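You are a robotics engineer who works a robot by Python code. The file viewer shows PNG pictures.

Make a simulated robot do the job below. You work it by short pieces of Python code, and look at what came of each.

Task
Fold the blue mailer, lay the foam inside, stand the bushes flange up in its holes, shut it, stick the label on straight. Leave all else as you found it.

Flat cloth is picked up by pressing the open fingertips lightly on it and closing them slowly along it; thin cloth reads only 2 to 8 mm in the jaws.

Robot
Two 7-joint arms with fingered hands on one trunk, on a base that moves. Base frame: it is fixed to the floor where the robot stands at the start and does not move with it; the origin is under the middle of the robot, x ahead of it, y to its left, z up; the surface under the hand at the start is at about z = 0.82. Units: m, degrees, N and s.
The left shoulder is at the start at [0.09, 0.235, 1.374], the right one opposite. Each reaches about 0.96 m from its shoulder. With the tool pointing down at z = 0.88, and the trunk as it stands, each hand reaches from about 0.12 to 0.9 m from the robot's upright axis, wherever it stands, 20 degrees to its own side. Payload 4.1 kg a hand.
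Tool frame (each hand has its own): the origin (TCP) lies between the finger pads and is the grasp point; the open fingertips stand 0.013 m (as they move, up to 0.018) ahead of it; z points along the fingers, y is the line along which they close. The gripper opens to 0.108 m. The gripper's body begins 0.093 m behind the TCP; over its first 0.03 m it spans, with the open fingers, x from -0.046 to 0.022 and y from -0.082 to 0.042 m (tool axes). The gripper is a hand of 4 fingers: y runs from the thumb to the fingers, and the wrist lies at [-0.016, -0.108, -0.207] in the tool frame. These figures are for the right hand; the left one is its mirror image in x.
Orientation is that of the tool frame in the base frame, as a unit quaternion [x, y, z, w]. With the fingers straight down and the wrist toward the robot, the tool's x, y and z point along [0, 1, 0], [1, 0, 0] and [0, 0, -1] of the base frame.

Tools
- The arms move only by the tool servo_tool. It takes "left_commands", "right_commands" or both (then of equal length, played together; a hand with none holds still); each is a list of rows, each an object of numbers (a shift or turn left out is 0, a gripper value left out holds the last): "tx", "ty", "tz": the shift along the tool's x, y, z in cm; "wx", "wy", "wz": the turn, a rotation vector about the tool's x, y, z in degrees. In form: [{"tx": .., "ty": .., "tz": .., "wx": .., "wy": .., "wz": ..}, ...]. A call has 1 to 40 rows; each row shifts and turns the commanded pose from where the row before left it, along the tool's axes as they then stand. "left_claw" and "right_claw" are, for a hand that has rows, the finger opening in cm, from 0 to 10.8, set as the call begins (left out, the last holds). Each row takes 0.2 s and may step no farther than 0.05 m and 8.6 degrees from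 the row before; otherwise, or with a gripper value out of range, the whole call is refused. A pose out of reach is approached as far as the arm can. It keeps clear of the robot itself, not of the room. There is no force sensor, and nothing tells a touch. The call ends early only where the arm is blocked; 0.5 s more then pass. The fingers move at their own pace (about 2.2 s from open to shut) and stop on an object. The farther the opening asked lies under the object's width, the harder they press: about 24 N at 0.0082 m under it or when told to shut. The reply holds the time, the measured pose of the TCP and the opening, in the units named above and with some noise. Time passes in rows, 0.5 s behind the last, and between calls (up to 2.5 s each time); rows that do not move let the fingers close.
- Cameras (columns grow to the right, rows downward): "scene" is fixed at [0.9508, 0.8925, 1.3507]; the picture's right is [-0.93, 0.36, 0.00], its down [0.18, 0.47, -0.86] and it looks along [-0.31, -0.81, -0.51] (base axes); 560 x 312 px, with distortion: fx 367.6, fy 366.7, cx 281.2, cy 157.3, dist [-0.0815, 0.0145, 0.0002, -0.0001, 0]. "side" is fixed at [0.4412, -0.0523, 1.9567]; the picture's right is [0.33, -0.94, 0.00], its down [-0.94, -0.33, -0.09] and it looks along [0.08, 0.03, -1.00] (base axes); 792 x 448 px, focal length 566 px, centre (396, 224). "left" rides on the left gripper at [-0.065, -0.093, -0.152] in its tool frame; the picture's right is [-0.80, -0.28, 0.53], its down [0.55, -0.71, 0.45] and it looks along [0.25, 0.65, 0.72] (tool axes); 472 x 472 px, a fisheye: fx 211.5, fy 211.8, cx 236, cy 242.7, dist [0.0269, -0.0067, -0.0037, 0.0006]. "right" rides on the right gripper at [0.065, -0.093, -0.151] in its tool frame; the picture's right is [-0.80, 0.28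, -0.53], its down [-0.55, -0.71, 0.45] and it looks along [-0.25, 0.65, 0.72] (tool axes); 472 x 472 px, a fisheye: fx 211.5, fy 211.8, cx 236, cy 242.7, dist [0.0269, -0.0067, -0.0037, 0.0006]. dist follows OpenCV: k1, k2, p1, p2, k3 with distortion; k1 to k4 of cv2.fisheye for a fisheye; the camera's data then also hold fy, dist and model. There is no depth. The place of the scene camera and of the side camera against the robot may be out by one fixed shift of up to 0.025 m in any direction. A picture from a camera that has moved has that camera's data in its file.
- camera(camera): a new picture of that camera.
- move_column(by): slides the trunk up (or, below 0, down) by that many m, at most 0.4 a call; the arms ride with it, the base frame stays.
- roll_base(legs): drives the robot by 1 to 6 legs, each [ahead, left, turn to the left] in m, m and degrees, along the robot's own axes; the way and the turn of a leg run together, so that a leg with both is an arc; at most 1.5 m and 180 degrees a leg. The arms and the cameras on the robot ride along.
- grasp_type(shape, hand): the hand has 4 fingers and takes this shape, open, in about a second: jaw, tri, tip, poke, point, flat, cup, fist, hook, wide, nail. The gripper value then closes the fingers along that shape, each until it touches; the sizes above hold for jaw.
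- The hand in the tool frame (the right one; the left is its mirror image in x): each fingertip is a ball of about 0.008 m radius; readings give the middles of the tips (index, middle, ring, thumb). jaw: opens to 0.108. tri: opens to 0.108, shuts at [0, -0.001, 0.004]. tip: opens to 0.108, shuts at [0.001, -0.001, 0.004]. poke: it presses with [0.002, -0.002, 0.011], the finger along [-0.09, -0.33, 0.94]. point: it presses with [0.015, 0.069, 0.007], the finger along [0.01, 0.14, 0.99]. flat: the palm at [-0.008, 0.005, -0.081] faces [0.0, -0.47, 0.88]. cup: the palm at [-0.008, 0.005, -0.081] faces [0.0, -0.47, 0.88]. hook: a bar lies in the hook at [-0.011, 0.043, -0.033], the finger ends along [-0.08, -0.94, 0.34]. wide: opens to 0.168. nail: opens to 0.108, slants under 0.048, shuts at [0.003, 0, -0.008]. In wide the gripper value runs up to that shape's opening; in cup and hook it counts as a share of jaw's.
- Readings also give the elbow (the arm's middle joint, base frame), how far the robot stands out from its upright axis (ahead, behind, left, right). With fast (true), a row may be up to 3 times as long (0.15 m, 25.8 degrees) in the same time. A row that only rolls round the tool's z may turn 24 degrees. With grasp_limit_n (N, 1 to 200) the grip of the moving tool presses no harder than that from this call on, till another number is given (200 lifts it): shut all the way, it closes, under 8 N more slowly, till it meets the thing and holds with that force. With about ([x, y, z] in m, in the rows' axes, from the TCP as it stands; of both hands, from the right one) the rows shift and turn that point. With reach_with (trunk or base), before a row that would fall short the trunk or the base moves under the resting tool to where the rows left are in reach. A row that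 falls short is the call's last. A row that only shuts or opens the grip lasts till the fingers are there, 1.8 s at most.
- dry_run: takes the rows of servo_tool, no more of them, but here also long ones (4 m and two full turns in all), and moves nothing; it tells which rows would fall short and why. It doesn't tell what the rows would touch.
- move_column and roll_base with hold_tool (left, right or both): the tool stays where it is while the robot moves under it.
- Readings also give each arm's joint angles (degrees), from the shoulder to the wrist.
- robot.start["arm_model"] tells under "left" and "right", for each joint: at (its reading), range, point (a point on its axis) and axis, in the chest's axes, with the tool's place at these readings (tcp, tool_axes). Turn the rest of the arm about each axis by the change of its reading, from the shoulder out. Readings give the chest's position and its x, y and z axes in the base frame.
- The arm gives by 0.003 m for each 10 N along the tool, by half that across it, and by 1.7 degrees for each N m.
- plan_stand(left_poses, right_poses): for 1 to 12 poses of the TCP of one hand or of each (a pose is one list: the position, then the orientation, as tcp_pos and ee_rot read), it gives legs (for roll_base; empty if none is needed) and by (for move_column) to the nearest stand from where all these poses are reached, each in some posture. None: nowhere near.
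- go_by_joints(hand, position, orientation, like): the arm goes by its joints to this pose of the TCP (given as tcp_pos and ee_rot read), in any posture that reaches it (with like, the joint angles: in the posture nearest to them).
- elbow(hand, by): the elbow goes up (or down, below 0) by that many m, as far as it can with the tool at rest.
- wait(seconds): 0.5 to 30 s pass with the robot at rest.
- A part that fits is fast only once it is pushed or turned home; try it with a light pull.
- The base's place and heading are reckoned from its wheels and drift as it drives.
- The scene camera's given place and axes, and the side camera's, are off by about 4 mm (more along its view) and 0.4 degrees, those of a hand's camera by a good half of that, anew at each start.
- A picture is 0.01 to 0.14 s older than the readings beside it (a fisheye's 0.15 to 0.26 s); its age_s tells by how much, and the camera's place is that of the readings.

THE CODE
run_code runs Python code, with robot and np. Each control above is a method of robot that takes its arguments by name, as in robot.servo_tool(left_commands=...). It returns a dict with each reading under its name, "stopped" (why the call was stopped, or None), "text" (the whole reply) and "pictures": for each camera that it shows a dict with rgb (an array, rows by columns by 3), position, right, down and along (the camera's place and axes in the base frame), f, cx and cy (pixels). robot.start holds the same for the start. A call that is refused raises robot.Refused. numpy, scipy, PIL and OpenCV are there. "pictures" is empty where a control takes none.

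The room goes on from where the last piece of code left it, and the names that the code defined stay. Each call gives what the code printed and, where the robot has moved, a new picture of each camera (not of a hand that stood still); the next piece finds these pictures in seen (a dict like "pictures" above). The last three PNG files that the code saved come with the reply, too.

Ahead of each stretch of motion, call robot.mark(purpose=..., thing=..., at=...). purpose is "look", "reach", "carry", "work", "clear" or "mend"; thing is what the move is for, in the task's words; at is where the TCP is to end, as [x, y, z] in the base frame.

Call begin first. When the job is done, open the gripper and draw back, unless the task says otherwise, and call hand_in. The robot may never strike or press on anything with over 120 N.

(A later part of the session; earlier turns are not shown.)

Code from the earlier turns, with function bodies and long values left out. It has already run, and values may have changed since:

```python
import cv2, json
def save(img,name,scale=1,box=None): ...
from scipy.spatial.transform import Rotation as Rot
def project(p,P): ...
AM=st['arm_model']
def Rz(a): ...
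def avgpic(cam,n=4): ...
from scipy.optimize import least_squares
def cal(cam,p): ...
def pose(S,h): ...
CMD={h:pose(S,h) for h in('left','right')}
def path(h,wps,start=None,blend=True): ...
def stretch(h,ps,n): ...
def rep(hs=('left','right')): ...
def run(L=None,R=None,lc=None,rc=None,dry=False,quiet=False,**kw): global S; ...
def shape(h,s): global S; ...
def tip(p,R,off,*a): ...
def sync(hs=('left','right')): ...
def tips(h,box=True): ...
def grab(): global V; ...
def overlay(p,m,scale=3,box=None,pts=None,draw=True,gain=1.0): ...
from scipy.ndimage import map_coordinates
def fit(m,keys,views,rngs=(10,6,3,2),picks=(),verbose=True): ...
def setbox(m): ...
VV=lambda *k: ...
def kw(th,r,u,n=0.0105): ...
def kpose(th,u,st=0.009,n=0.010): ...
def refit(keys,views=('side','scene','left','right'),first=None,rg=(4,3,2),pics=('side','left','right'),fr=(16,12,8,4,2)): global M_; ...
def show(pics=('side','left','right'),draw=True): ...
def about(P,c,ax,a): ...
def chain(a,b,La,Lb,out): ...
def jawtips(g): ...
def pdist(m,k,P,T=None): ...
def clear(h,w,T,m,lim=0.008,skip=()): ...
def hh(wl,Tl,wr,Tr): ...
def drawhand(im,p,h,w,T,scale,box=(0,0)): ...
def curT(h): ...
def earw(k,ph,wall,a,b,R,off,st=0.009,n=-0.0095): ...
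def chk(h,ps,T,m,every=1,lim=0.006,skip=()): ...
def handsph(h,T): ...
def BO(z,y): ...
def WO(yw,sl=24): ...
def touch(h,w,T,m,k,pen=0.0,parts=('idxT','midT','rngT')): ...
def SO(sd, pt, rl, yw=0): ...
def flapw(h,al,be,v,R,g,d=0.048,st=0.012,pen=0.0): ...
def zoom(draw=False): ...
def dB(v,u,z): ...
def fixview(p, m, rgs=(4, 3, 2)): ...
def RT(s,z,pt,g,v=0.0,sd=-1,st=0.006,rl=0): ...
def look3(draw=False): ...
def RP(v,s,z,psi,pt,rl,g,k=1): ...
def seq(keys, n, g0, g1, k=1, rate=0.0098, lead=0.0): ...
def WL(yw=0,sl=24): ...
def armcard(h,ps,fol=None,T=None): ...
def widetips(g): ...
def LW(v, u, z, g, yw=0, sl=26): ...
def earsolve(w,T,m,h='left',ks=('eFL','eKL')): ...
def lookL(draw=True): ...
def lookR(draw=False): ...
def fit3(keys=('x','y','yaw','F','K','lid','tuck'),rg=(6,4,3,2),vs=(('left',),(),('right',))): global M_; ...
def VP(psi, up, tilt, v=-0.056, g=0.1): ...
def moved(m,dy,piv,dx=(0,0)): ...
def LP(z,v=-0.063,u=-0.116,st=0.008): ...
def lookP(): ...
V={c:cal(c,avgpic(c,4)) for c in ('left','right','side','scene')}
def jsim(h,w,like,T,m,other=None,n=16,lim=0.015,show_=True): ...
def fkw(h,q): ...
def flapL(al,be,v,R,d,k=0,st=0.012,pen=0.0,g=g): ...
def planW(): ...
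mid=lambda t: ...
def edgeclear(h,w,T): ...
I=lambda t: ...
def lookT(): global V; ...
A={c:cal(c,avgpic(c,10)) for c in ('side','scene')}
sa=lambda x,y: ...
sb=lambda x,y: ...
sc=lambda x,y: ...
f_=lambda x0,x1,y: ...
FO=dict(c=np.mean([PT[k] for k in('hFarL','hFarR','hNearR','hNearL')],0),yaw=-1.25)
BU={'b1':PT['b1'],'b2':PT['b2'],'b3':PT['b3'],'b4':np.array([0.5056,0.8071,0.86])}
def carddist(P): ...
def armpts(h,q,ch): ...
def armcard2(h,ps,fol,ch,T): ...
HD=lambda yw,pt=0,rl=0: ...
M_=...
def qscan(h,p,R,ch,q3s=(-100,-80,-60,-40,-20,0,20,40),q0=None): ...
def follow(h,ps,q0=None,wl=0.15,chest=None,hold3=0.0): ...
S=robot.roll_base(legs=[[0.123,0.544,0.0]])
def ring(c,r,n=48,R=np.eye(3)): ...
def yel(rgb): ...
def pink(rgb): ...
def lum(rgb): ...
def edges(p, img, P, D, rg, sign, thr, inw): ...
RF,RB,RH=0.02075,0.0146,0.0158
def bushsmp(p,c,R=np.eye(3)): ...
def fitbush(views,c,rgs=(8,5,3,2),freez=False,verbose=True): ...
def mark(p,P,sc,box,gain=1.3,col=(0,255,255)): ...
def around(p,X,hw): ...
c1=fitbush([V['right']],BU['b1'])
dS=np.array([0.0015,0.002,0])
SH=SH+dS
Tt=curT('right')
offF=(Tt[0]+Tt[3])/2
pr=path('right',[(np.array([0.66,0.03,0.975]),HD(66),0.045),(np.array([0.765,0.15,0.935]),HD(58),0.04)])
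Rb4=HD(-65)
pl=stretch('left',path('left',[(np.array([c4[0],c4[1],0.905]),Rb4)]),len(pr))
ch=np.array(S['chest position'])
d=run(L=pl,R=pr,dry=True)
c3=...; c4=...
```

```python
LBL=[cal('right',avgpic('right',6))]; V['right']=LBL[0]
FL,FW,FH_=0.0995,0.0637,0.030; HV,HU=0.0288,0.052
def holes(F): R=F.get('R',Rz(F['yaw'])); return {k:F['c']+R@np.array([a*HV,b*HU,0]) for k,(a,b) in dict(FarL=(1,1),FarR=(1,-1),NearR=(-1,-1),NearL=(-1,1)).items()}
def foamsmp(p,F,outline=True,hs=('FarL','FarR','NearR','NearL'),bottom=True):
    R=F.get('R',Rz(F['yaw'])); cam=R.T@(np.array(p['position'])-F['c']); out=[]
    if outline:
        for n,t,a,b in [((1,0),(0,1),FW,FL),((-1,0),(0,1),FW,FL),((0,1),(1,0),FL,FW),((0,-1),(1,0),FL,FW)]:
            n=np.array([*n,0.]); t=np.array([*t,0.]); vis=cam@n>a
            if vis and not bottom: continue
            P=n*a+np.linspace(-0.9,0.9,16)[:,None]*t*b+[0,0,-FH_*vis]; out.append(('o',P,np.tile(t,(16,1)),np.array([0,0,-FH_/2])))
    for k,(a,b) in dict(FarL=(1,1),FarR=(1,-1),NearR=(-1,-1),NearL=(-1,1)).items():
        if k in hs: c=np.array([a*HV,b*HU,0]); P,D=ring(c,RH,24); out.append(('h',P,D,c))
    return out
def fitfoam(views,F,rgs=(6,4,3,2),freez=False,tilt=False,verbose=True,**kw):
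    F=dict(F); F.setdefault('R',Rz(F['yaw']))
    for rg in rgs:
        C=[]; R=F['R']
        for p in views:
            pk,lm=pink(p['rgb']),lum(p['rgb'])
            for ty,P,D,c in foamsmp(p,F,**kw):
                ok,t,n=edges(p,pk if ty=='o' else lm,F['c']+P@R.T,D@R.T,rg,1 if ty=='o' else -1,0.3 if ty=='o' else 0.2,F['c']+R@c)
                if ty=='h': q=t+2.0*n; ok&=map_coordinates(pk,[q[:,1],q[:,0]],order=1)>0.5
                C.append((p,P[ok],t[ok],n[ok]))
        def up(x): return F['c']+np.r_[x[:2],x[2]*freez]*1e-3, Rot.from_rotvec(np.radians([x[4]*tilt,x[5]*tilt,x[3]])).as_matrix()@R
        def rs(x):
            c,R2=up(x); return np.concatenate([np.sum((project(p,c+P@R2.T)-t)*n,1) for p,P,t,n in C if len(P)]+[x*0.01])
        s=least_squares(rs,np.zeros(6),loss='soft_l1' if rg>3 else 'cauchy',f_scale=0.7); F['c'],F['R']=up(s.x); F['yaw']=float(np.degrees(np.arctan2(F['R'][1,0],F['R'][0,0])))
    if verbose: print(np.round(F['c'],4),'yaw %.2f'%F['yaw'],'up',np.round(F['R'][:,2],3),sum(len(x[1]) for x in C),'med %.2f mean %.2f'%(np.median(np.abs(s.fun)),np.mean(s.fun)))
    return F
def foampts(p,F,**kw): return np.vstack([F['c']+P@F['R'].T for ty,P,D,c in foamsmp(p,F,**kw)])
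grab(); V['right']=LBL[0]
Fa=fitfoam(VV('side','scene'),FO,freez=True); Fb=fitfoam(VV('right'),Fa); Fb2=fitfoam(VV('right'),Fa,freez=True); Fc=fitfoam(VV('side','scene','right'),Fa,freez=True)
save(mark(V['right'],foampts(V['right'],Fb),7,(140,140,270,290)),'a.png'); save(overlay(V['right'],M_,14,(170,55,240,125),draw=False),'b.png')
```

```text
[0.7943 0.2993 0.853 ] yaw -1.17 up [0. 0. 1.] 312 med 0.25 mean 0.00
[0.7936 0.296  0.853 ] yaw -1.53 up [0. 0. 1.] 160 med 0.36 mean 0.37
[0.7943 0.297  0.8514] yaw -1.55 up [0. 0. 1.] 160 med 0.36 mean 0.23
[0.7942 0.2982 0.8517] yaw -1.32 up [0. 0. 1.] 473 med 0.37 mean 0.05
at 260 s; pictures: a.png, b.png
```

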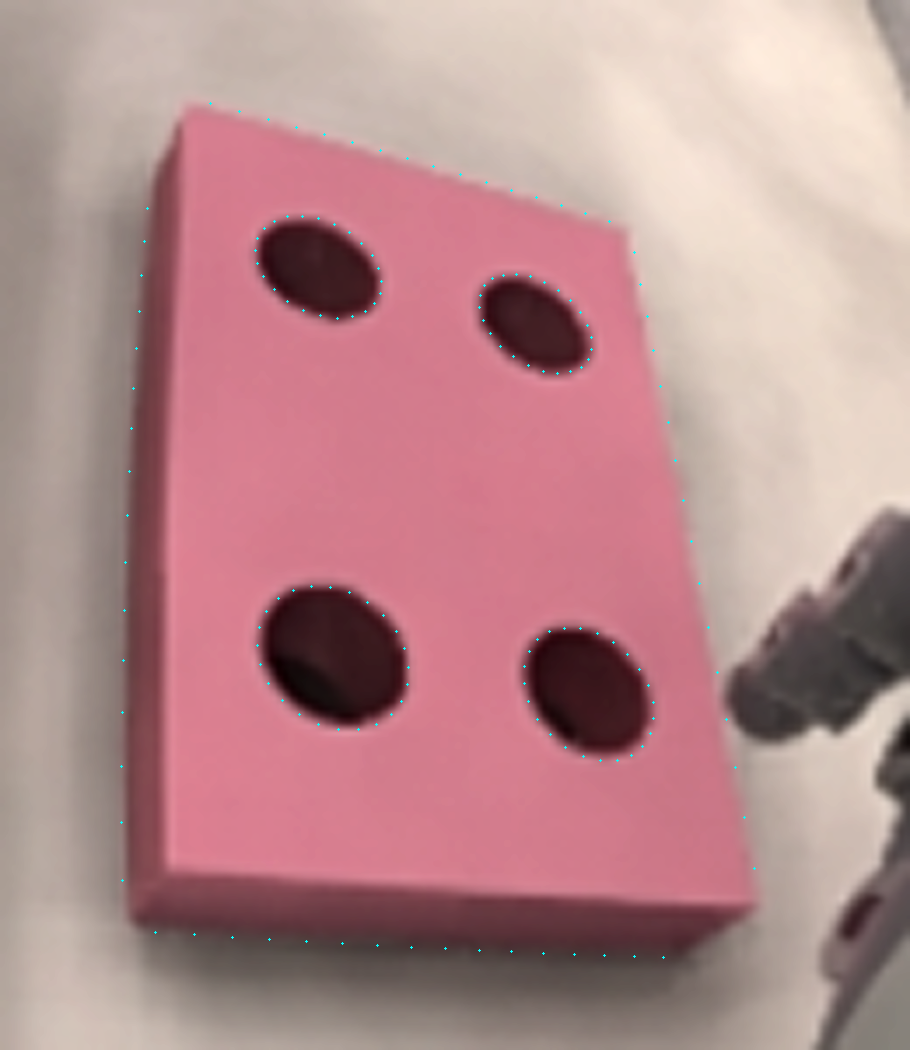

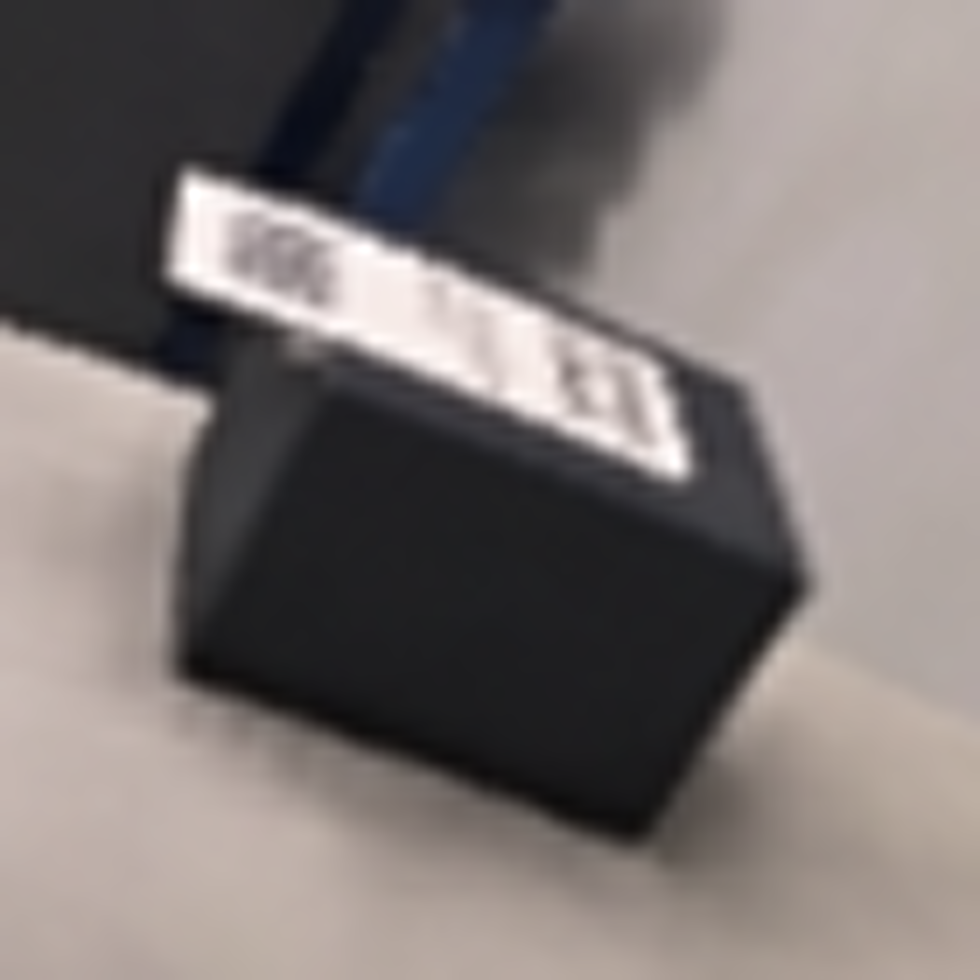

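```python
FO=Fc; H=holes(FO); dv=H['FarL']-H['NearR']; hdF=np.degrees(np.arctan2(dv[1],dv[0]))-3.5; Rf=HD(hdF); print(hdF)
cF=FO['c']*[1,1,0]; wF=tip(cF+[0,0,0.838],Rf,offF)
pr=path('right',[(wF[0]+[0,-0.04,0.065],Rf,0.04),(wF[0]+[0,0,0.035],Rf,0.02),(wF[0],Rf,0.012)])
wB=tip(np.array([c4[0],c4[1],0.8555]),Rb4,np.array([0.001,0.001,0.0037])); pl=stretch('left',path('left',[wB]),len(pr))
ch=np.array(S['chest position']); fo=follow('right',pr,hold3=0.1); print(len(pr),fo[-1],armcard2('right',pr,fo,ch,jawtips(.1)))
d=run(L=pl,R=pr,dry=True)
if 'every row' in d['text']:
    robot.mark(purpose='reach',thing='foam',at=pr[-1][0].tolist())
    run(L=pl,R=pr); grab(); print(tips('right',False),H['FarL'],H['NearR'],tips('left',False))
    F2=fitfoam(VV('right'),FO,bottom=False); c4b=fitbush([V['left']],c4,(4,3,2))
    save(mark(V['right'],foampts(V['right'],F2),4,(120,150,360,410)),'a.png'); save(overlay(V['left'],M_,6,(180,210,320,370),gain=1.2,draw=False),'b.png'); save(overlay(V['scene'],M_,6,(170,120,330,275),gain=1.2,draw=False),'c.png')
```

```text
56.19743844244686
9 ([52, 13, -34, 51, -122, 57, 148], 1, 0.0) [58, 52, 60, 40, 29, 20, 27, 24, 30]
every row is in reach
left fingertips at the last pose, as now bent (base frame): [[0.517, 0.773, 0.856], [0.535, 0.782, 0.856], [0.53, 0.831, 0.919], [0.495, 0.852, 0.857]]
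right fingertips at the last pose, as now bent (base frame): [[0.828, 0.35, 0.838], [0.8, 0.29, 0.892], [0.812, 0.277, 0.901], [0.766, 0.243, 0.839]]
left tcp [0.5081 0.8147 0.8599] err mm [-0.4  2.1  0.7] deg 0.4 gap 0.065 q [7, 90, -48, 80, -33, 51, 72] elbow [0.19 0.87 1.24]
right tcp [0.7953 0.2978 0.8409] err mm [ 2.8 -2.3  0.1] deg 0.1 gap 0.105 q [54, 15, -40, 51, -118, 55, 150] elbow [ 0.49 -0.01  1.06]
[[0.8278 0.3491 0.8374]
 [0.8    0.2894 0.8919]
 [0.8137 0.2767 0.9009]
 [0.7673 0.2423 0.8389]] [0.82420454 0.34947954 0.85166435] [0.76421894 0.24683701 0.85166435] [[0.5176 0.7739 0.8556]
 [0.5345 0.7824 0.8555]
 [0.5293 0.8327 0.9192]
 [0.4945 0.8532 0.8567]]
[0.7945 0.2999 0.8517] yaw -1.13 up [0. 0. 1.] 109 med 0.77 mean -0.43
[0.5084 0.8122 0.86  ] [58] med 0.96 mean 0.75
at 263 s; pictures: scene, right, left, side, a.png, b.png, c.png
```

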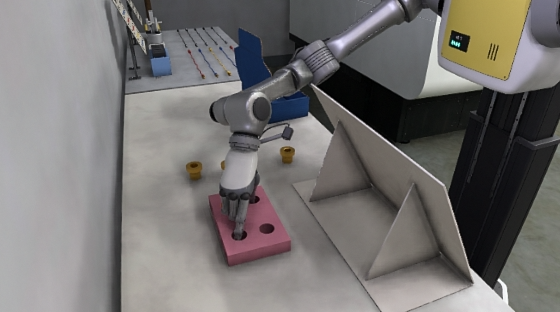

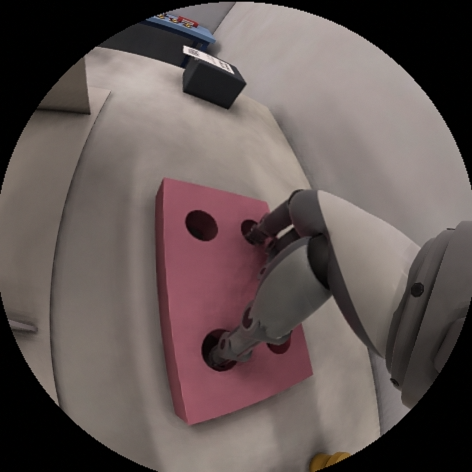

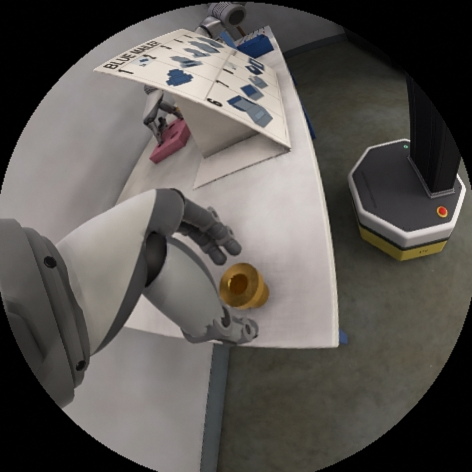

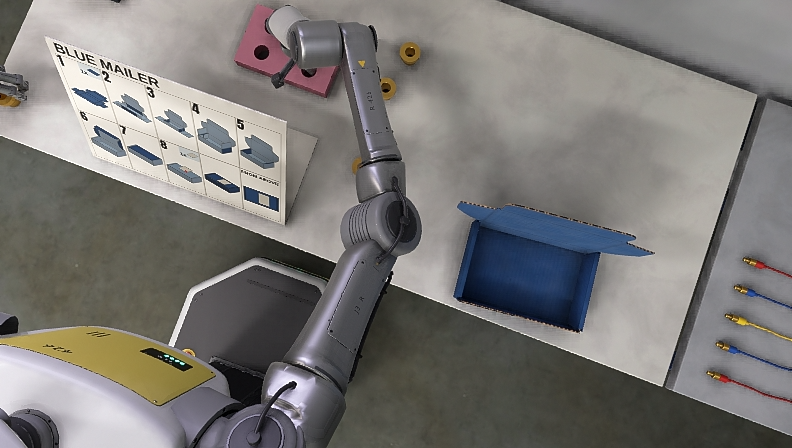

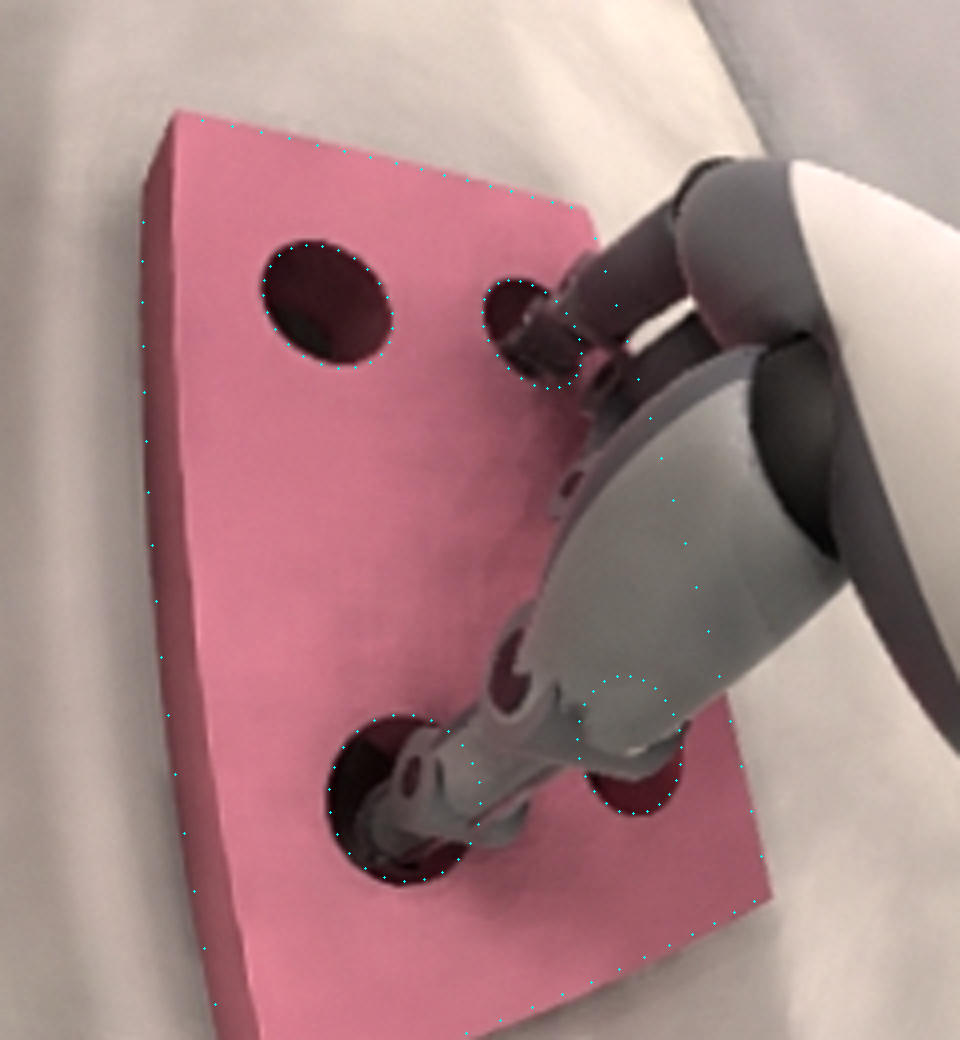

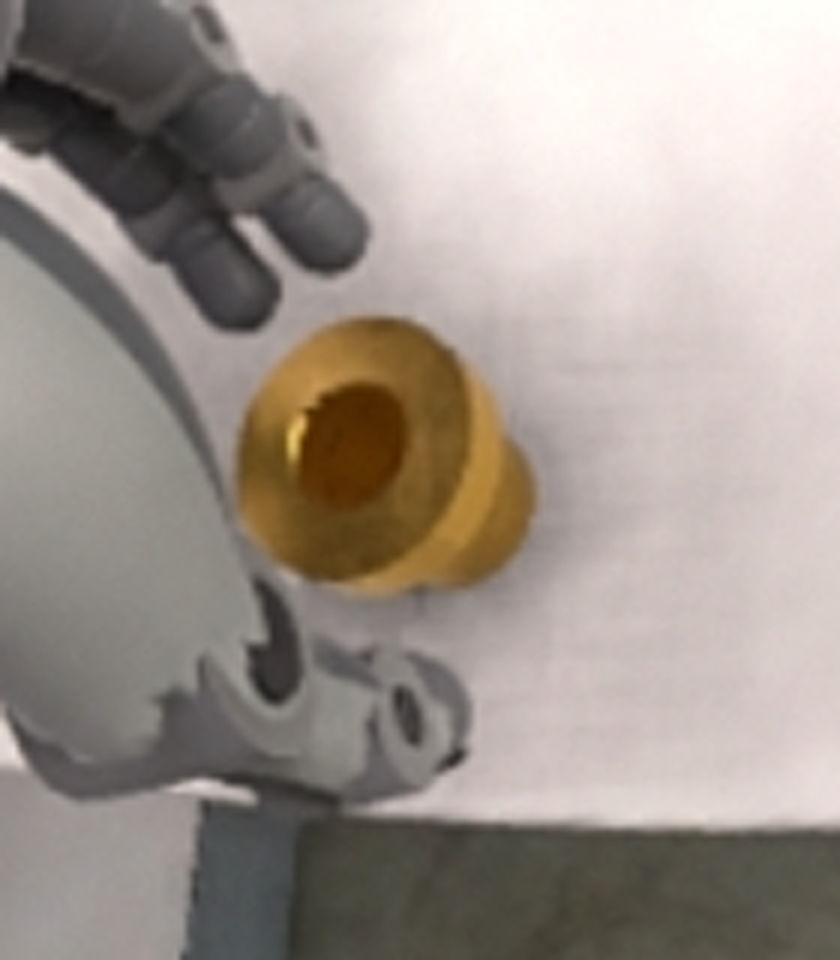

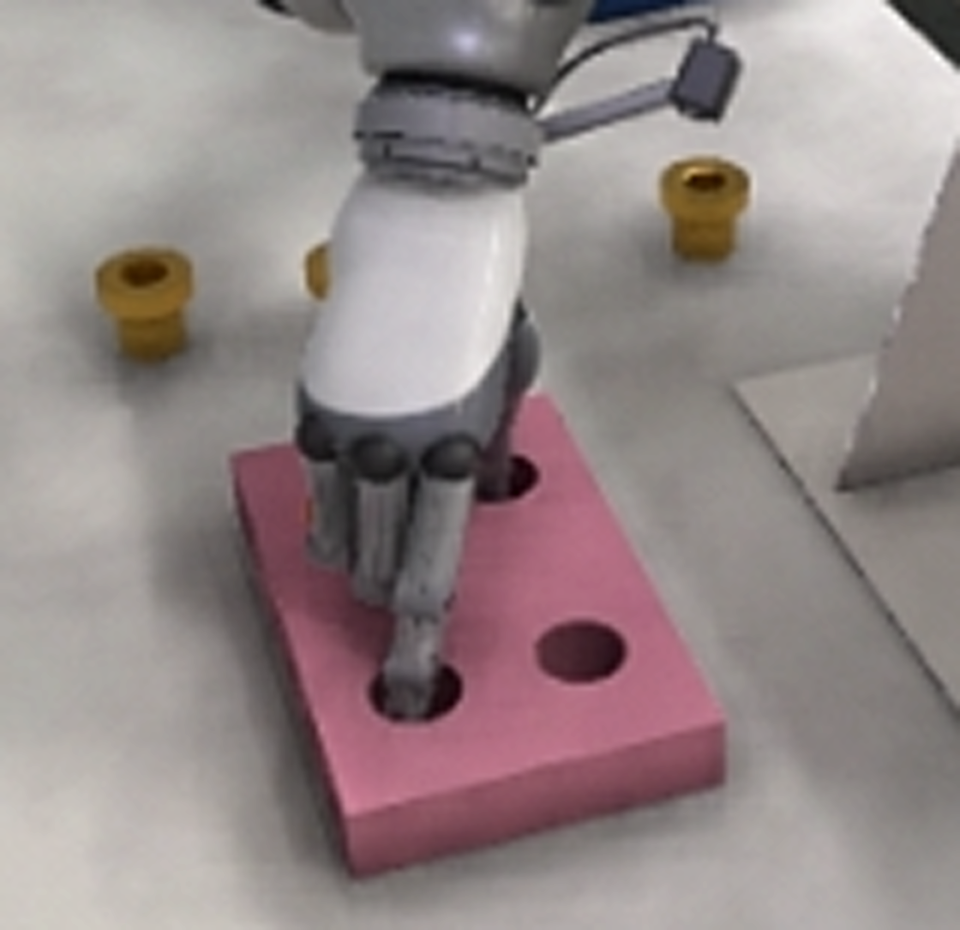

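```python
wl=(CMD['left'][0]+[-0.001,-0.002,0],CMD['left'][1]); wr=(CMD['right'][0]+[-0.0015,0.002,-0.001],CMD['right'][1])
robot.mark(purpose='reach',thing='foam',at=wr[0].tolist())
run(L=[wl]*5,R=[wr]*5,lc=0.0,rc=0.0,grasp_limit_n=13); print(S['left_fingertips'],S['right_fingertips'])
ok=0.036<S['left_finger_gap']<0.048 and 0.075<S['right_finger_gap']<0.098
if ok:
    pr=[(wr[0]+[0,-0.001*i,z],wr[1]) for i,z in enumerate((0.005,0.015,0.03,0.05,0.07))]; pl=[(wl[0]+[0,0,z],wl[1]) for z in (0.005,0.015,0.03,0.05,0.07)]
    robot.mark(purpose='carry',thing='foam',at=pr[-1][0].tolist())
    run(L=pl,R=pr); print(S['left_fingertips'],S['right_fingertips'])
grab(); save(overlay(V['right'],M_,4,(120,150,360,440),draw=False),'a.png'); save(overlay(V['left'],M_,6,(180,210,320,370),gain=1.2,draw=False),'b.png'); save(overlay(V['scene'],M_,6,(170,90,330,275),gain=1.2,draw=False),'c.png')
```

```text
left tcp [0.5081 0.8109 0.8599] err mm [0.6 0.3 0.7] deg 0.4 gap 0.0358 q [7, 90, -48, 81, -33, 50, 72] elbow [0.19 0.87 1.24]
right tcp [0.7936 0.3008 0.8409] err mm [ 2.6 -1.3  1.1] deg 0.2 gap 0.0813 q [54, 15, -40, 51, -118, 55, 151] elbow [ 0.48 -0.01  1.06]
[[-0.0102, 0.0235, 0.0053], [0.0098, 0.0259, 0.0049], [0.027, -0.0077, -0.0592], [0.0018, -0.0291, 0.0028]] [[-0.001, 0.0471, 0.0044], [-0.0086, -0.0044, -0.0542], [-0.0263, -0.0077, -0.0619], [-0.0049, -0.0464, 0.0029]]
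at 264 s; pictures: scene, right, left, side, a.png, b.png, c.png
```

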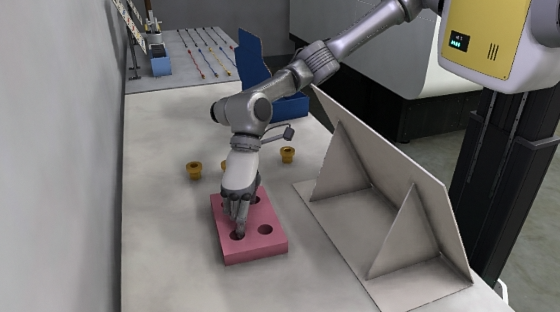

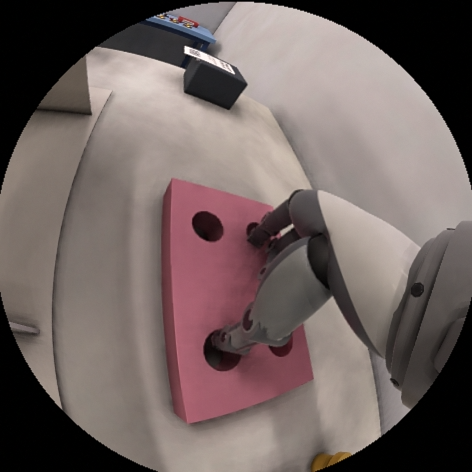

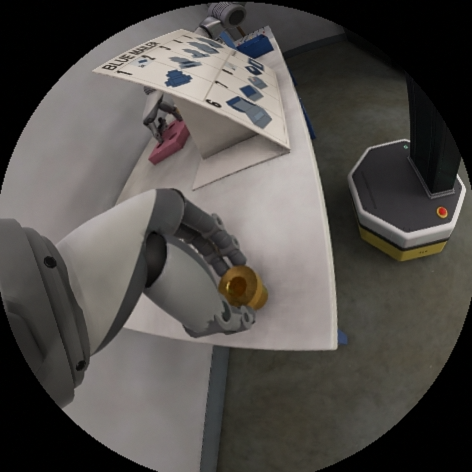

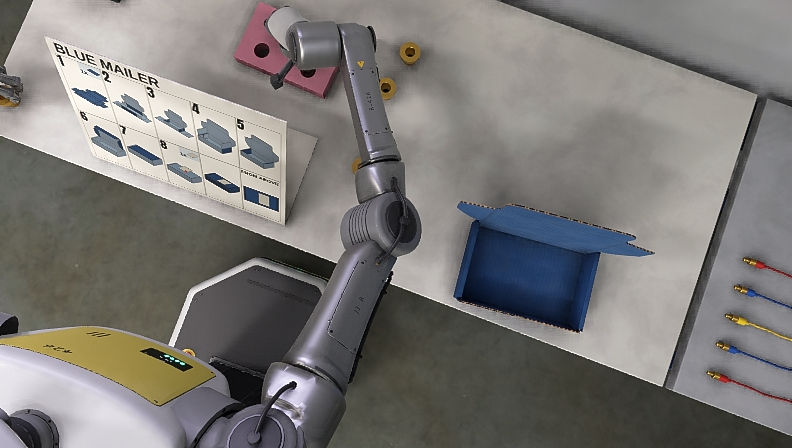

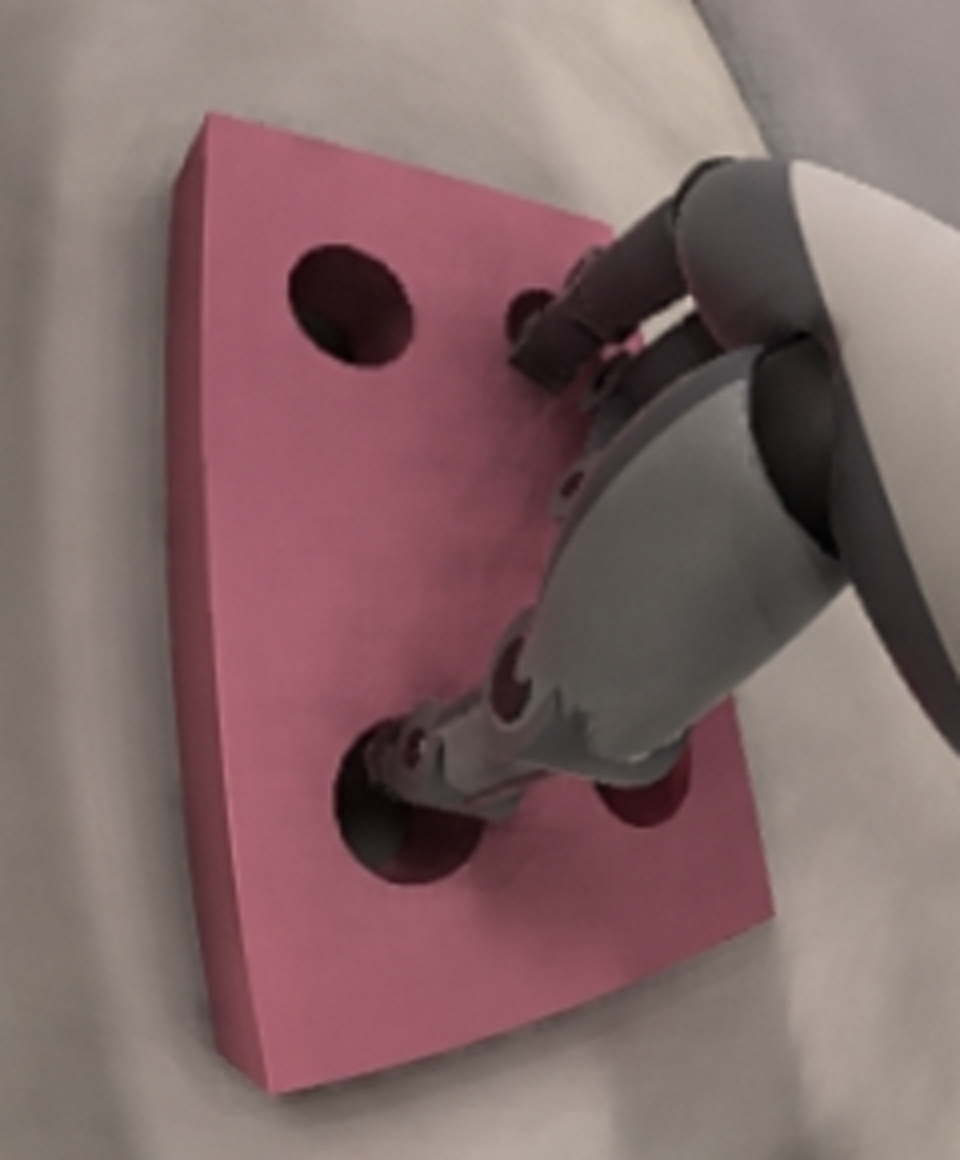

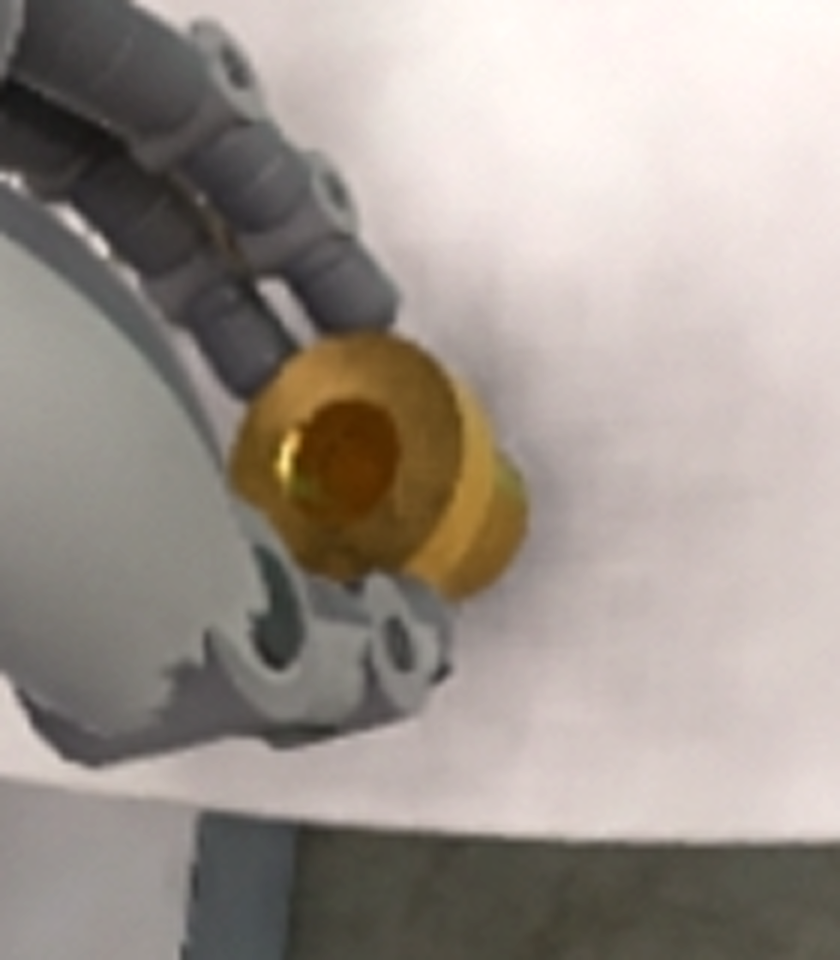

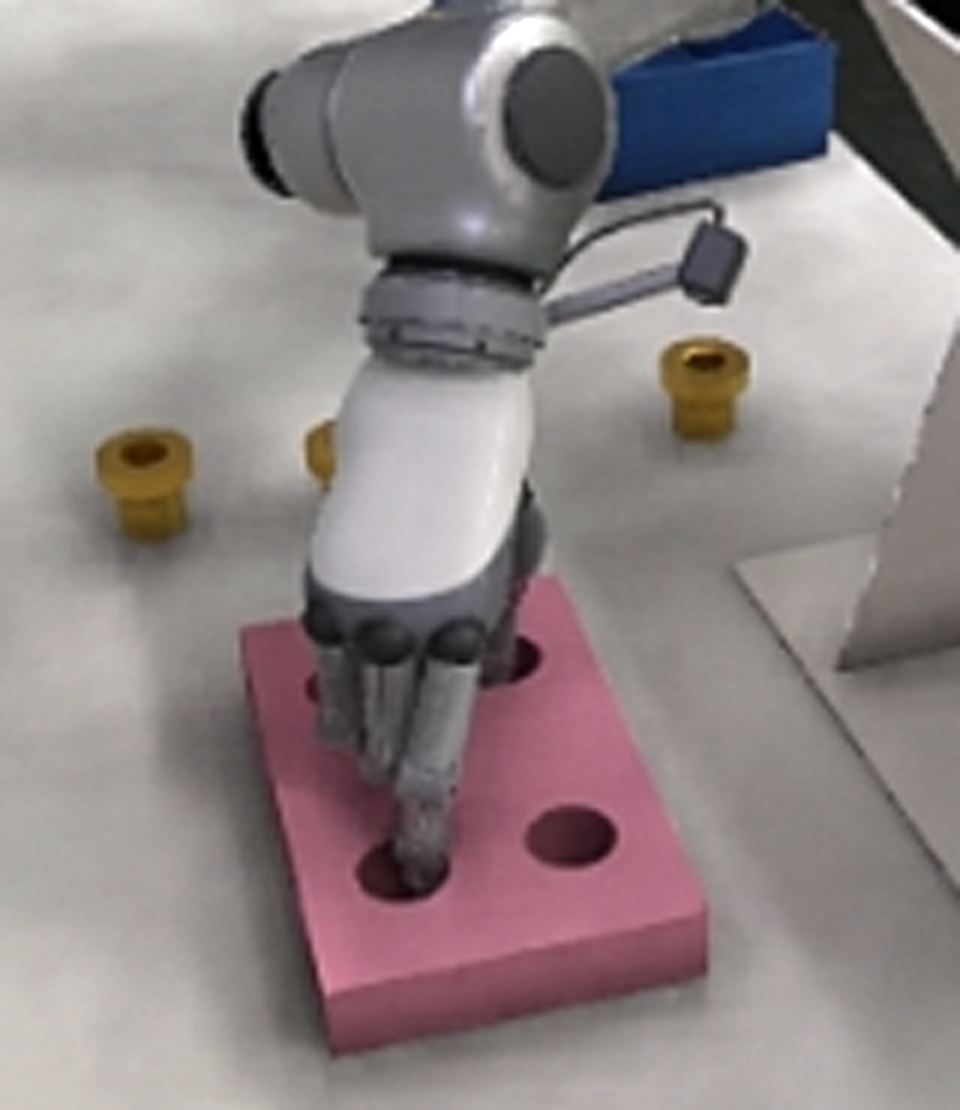

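```python
pr=[(wr[0]+[0,-y,z],wr[1]) for y,z in ((0,0.005),(0,0.016),(0.002,0.033),(0.008,0.052),(0.022,0.07),(0.04,0.08))]; pl=[(wl[0]+[0,0,z],wl[1]) for z in (0.005,0.015,0.03,0.05,0.07,0.085)]
robot.mark(purpose='carry',thing='foam',at=pr[-1][0].tolist())
run(L=pl,R=pr); print(S['left_fingertips'],S['right_fingertips'])
grab(); F0=dict(FO); p,R=pose(S,'right'); F0['c']=p+[0.001,0,0.011]; F0['yaw']=-4; F0['R']=Rz(-4)
F2=fitfoam(VV('right','scene','side'),F0,(10,8,6,4,3,2),freez=True,tilt=True); F3=fitfoam(VV('right'),F2,(3,2),freez=True,tilt=True); F4=fitfoam(VV('scene','side'),F2,(3,2),freez=True,tilt=True)
save(mark(V['right'],foampts(V['right'],F2),3,(120,150,360,440)),'a.png'); save(overlay(V['left'],M_,6,(180,210,320,370),gain=1.2,draw=False),'b.png'); save(mark(V['scene'],foampts(V['scene'],F2),6,(170,90,330,275)),'c.png')
```

```text
left tcp [0.5079 0.8104 0.9458] err mm [ 0.4 -0.2  1.6] deg 0.4 gap 0.0327 q [5, 101, -44, 88, -28, 52, 74] elbow [0.18 0.87 1.32]
right tcp [0.7916 0.2601 0.9199] err mm [ 0.6 -2.   0.2] deg 0.3 gap 0.0796 q [56, 23, -38, 63, -116, 63, 156] elbow [ 0.49 -0.06  1.09]
[[-0.0101, 0.0226, 0.0041], [0.009, 0.0235, 0.0035], [0.0277, -0.0051, -0.071], [0.0019, -0.0265, 0.0036]] [[0.0004, 0.046, 0.0051], [-0.0094, -0.0016, -0.0634], [-0.0268, -0.0059, -0.0715], [-0.0049, -0.0464, 0.0029]]
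[0.7939 0.259  0.9328] yaw -4.28 up [-0.012  0.015  1.   ] 320 med 0.25 mean -0.12
[0.7937 0.2588 0.9333] yaw -4.41 up [-0.009  0.018  1.   ] 116 med 0.36 mean 0.05
[0.7942 0.2596 0.9326] yaw -4.08 up [-0.014  0.008  1.   ] 206 med 0.24 mean -0.12
at 267 s; pictures: scene, right, left, side, a.png, b.png, c.png
```

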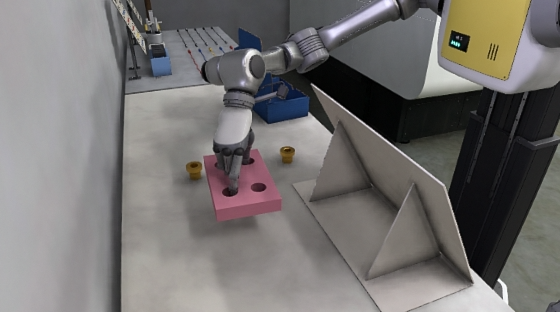

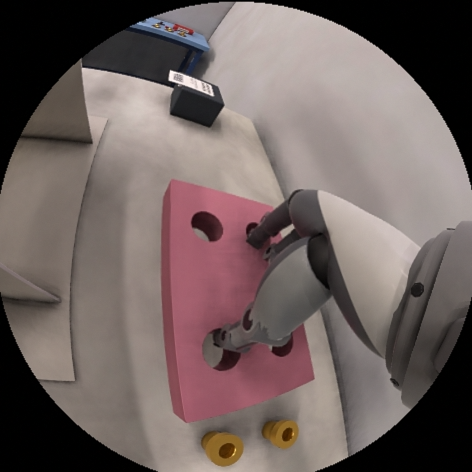

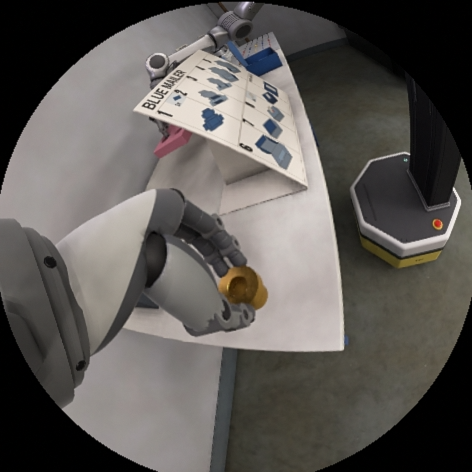

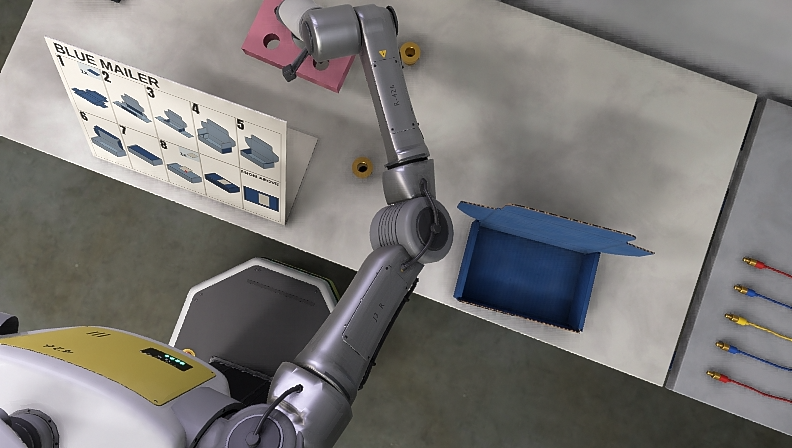

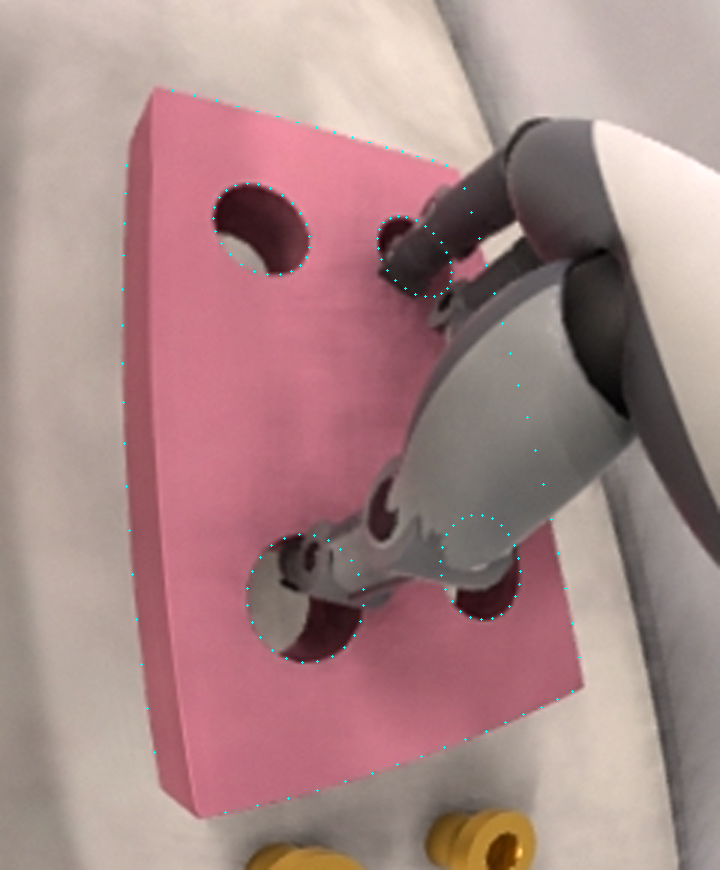

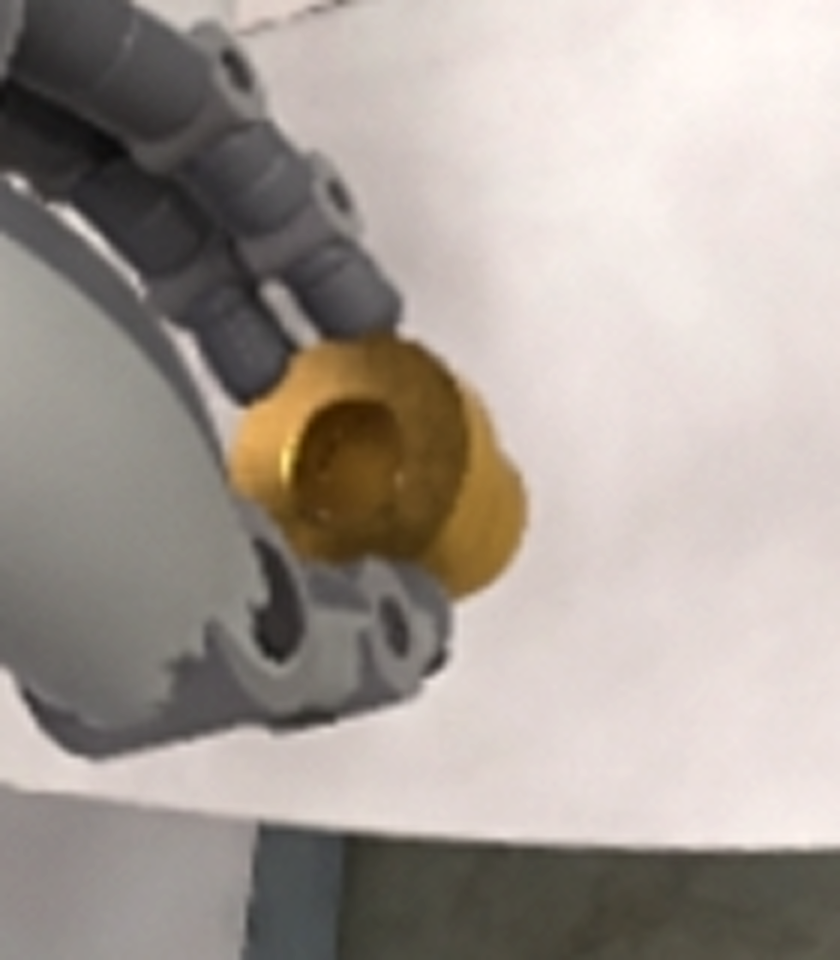

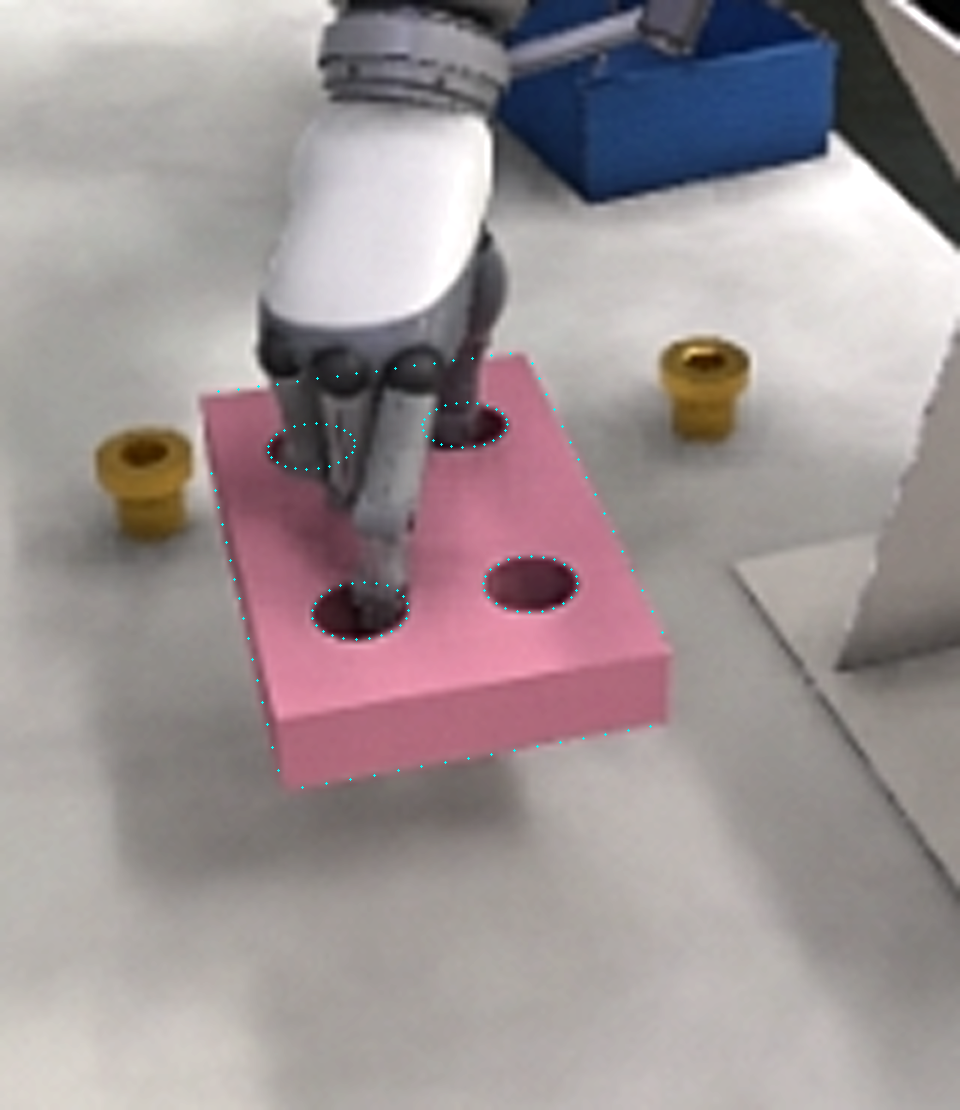

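```python
def armaxes(h,q):
    a=AM[h]; Rm=np.eye(3); ax=[]
    for i in range(7):
        k=Rm@np.array(a['axis'][i]); ax.append(k); Rm=Rot.from_rotvec(k*np.radians(q[i]-a['at'][i])).as_matrix()@Rm
    return np.array(ax)@np.array(S['chest axes'])
def armsph(h,q,ch=None,sg=None):
    ch=np.array(S['chest position']) if ch is None else ch; P=armpts(h,q,ch); ax=armaxes(h,q); sg=SG[h] if sg is None else sg
    e,w=P[3],P[5]; f0=e+(w-e)*0.33; f1=w+sg*0.068*ax[5]
    C=np.vstack([np.linspace(P[1],e,7),e,np.linspace(e,f0,3),np.linspace(f0+sg*0.02*ax[5],f1,9),np.linspace(w,f1,3)])
    r=np.r_[[0.052]*7,0.066,[0.045]*3,[0.036]*9,[0.05]*3]; nm=['up']*7+['elbow']+['fa0']*3+['fa']*9+['wr']*3
    return nm,C,r
SG={'right':1,'left':1}
ims=[]
for sg in (1,-1):
    nm,C,r=armsph('right',S['right_joint angles'],sg=sg); ims.append(mark(V['side'],C,2,(250,0,500,420),gain=1,col=(255,0,0)))
    for c_,r_ in zip(C,r):
        u=(project(V['side'],c_)-[250,0])*2; cv2.circle(ims[-1],tuple(np.round(u).astype(int).tolist()),int(r_*566*2/np.linalg.norm(c_-V['side']['position'])),(255,0,0),1)
save(np.hstack(ims),'a.png')
V['left']=cal('left',avgpic('left',2)); save(overlay(V['left'],M_,6,(180,210,320,370),gain=1.2,draw=False),'b.png'); LBL.append(cal('right',avgpic('right',6)))
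```

```text
at 267 s; pictures: a.png, b.png
```

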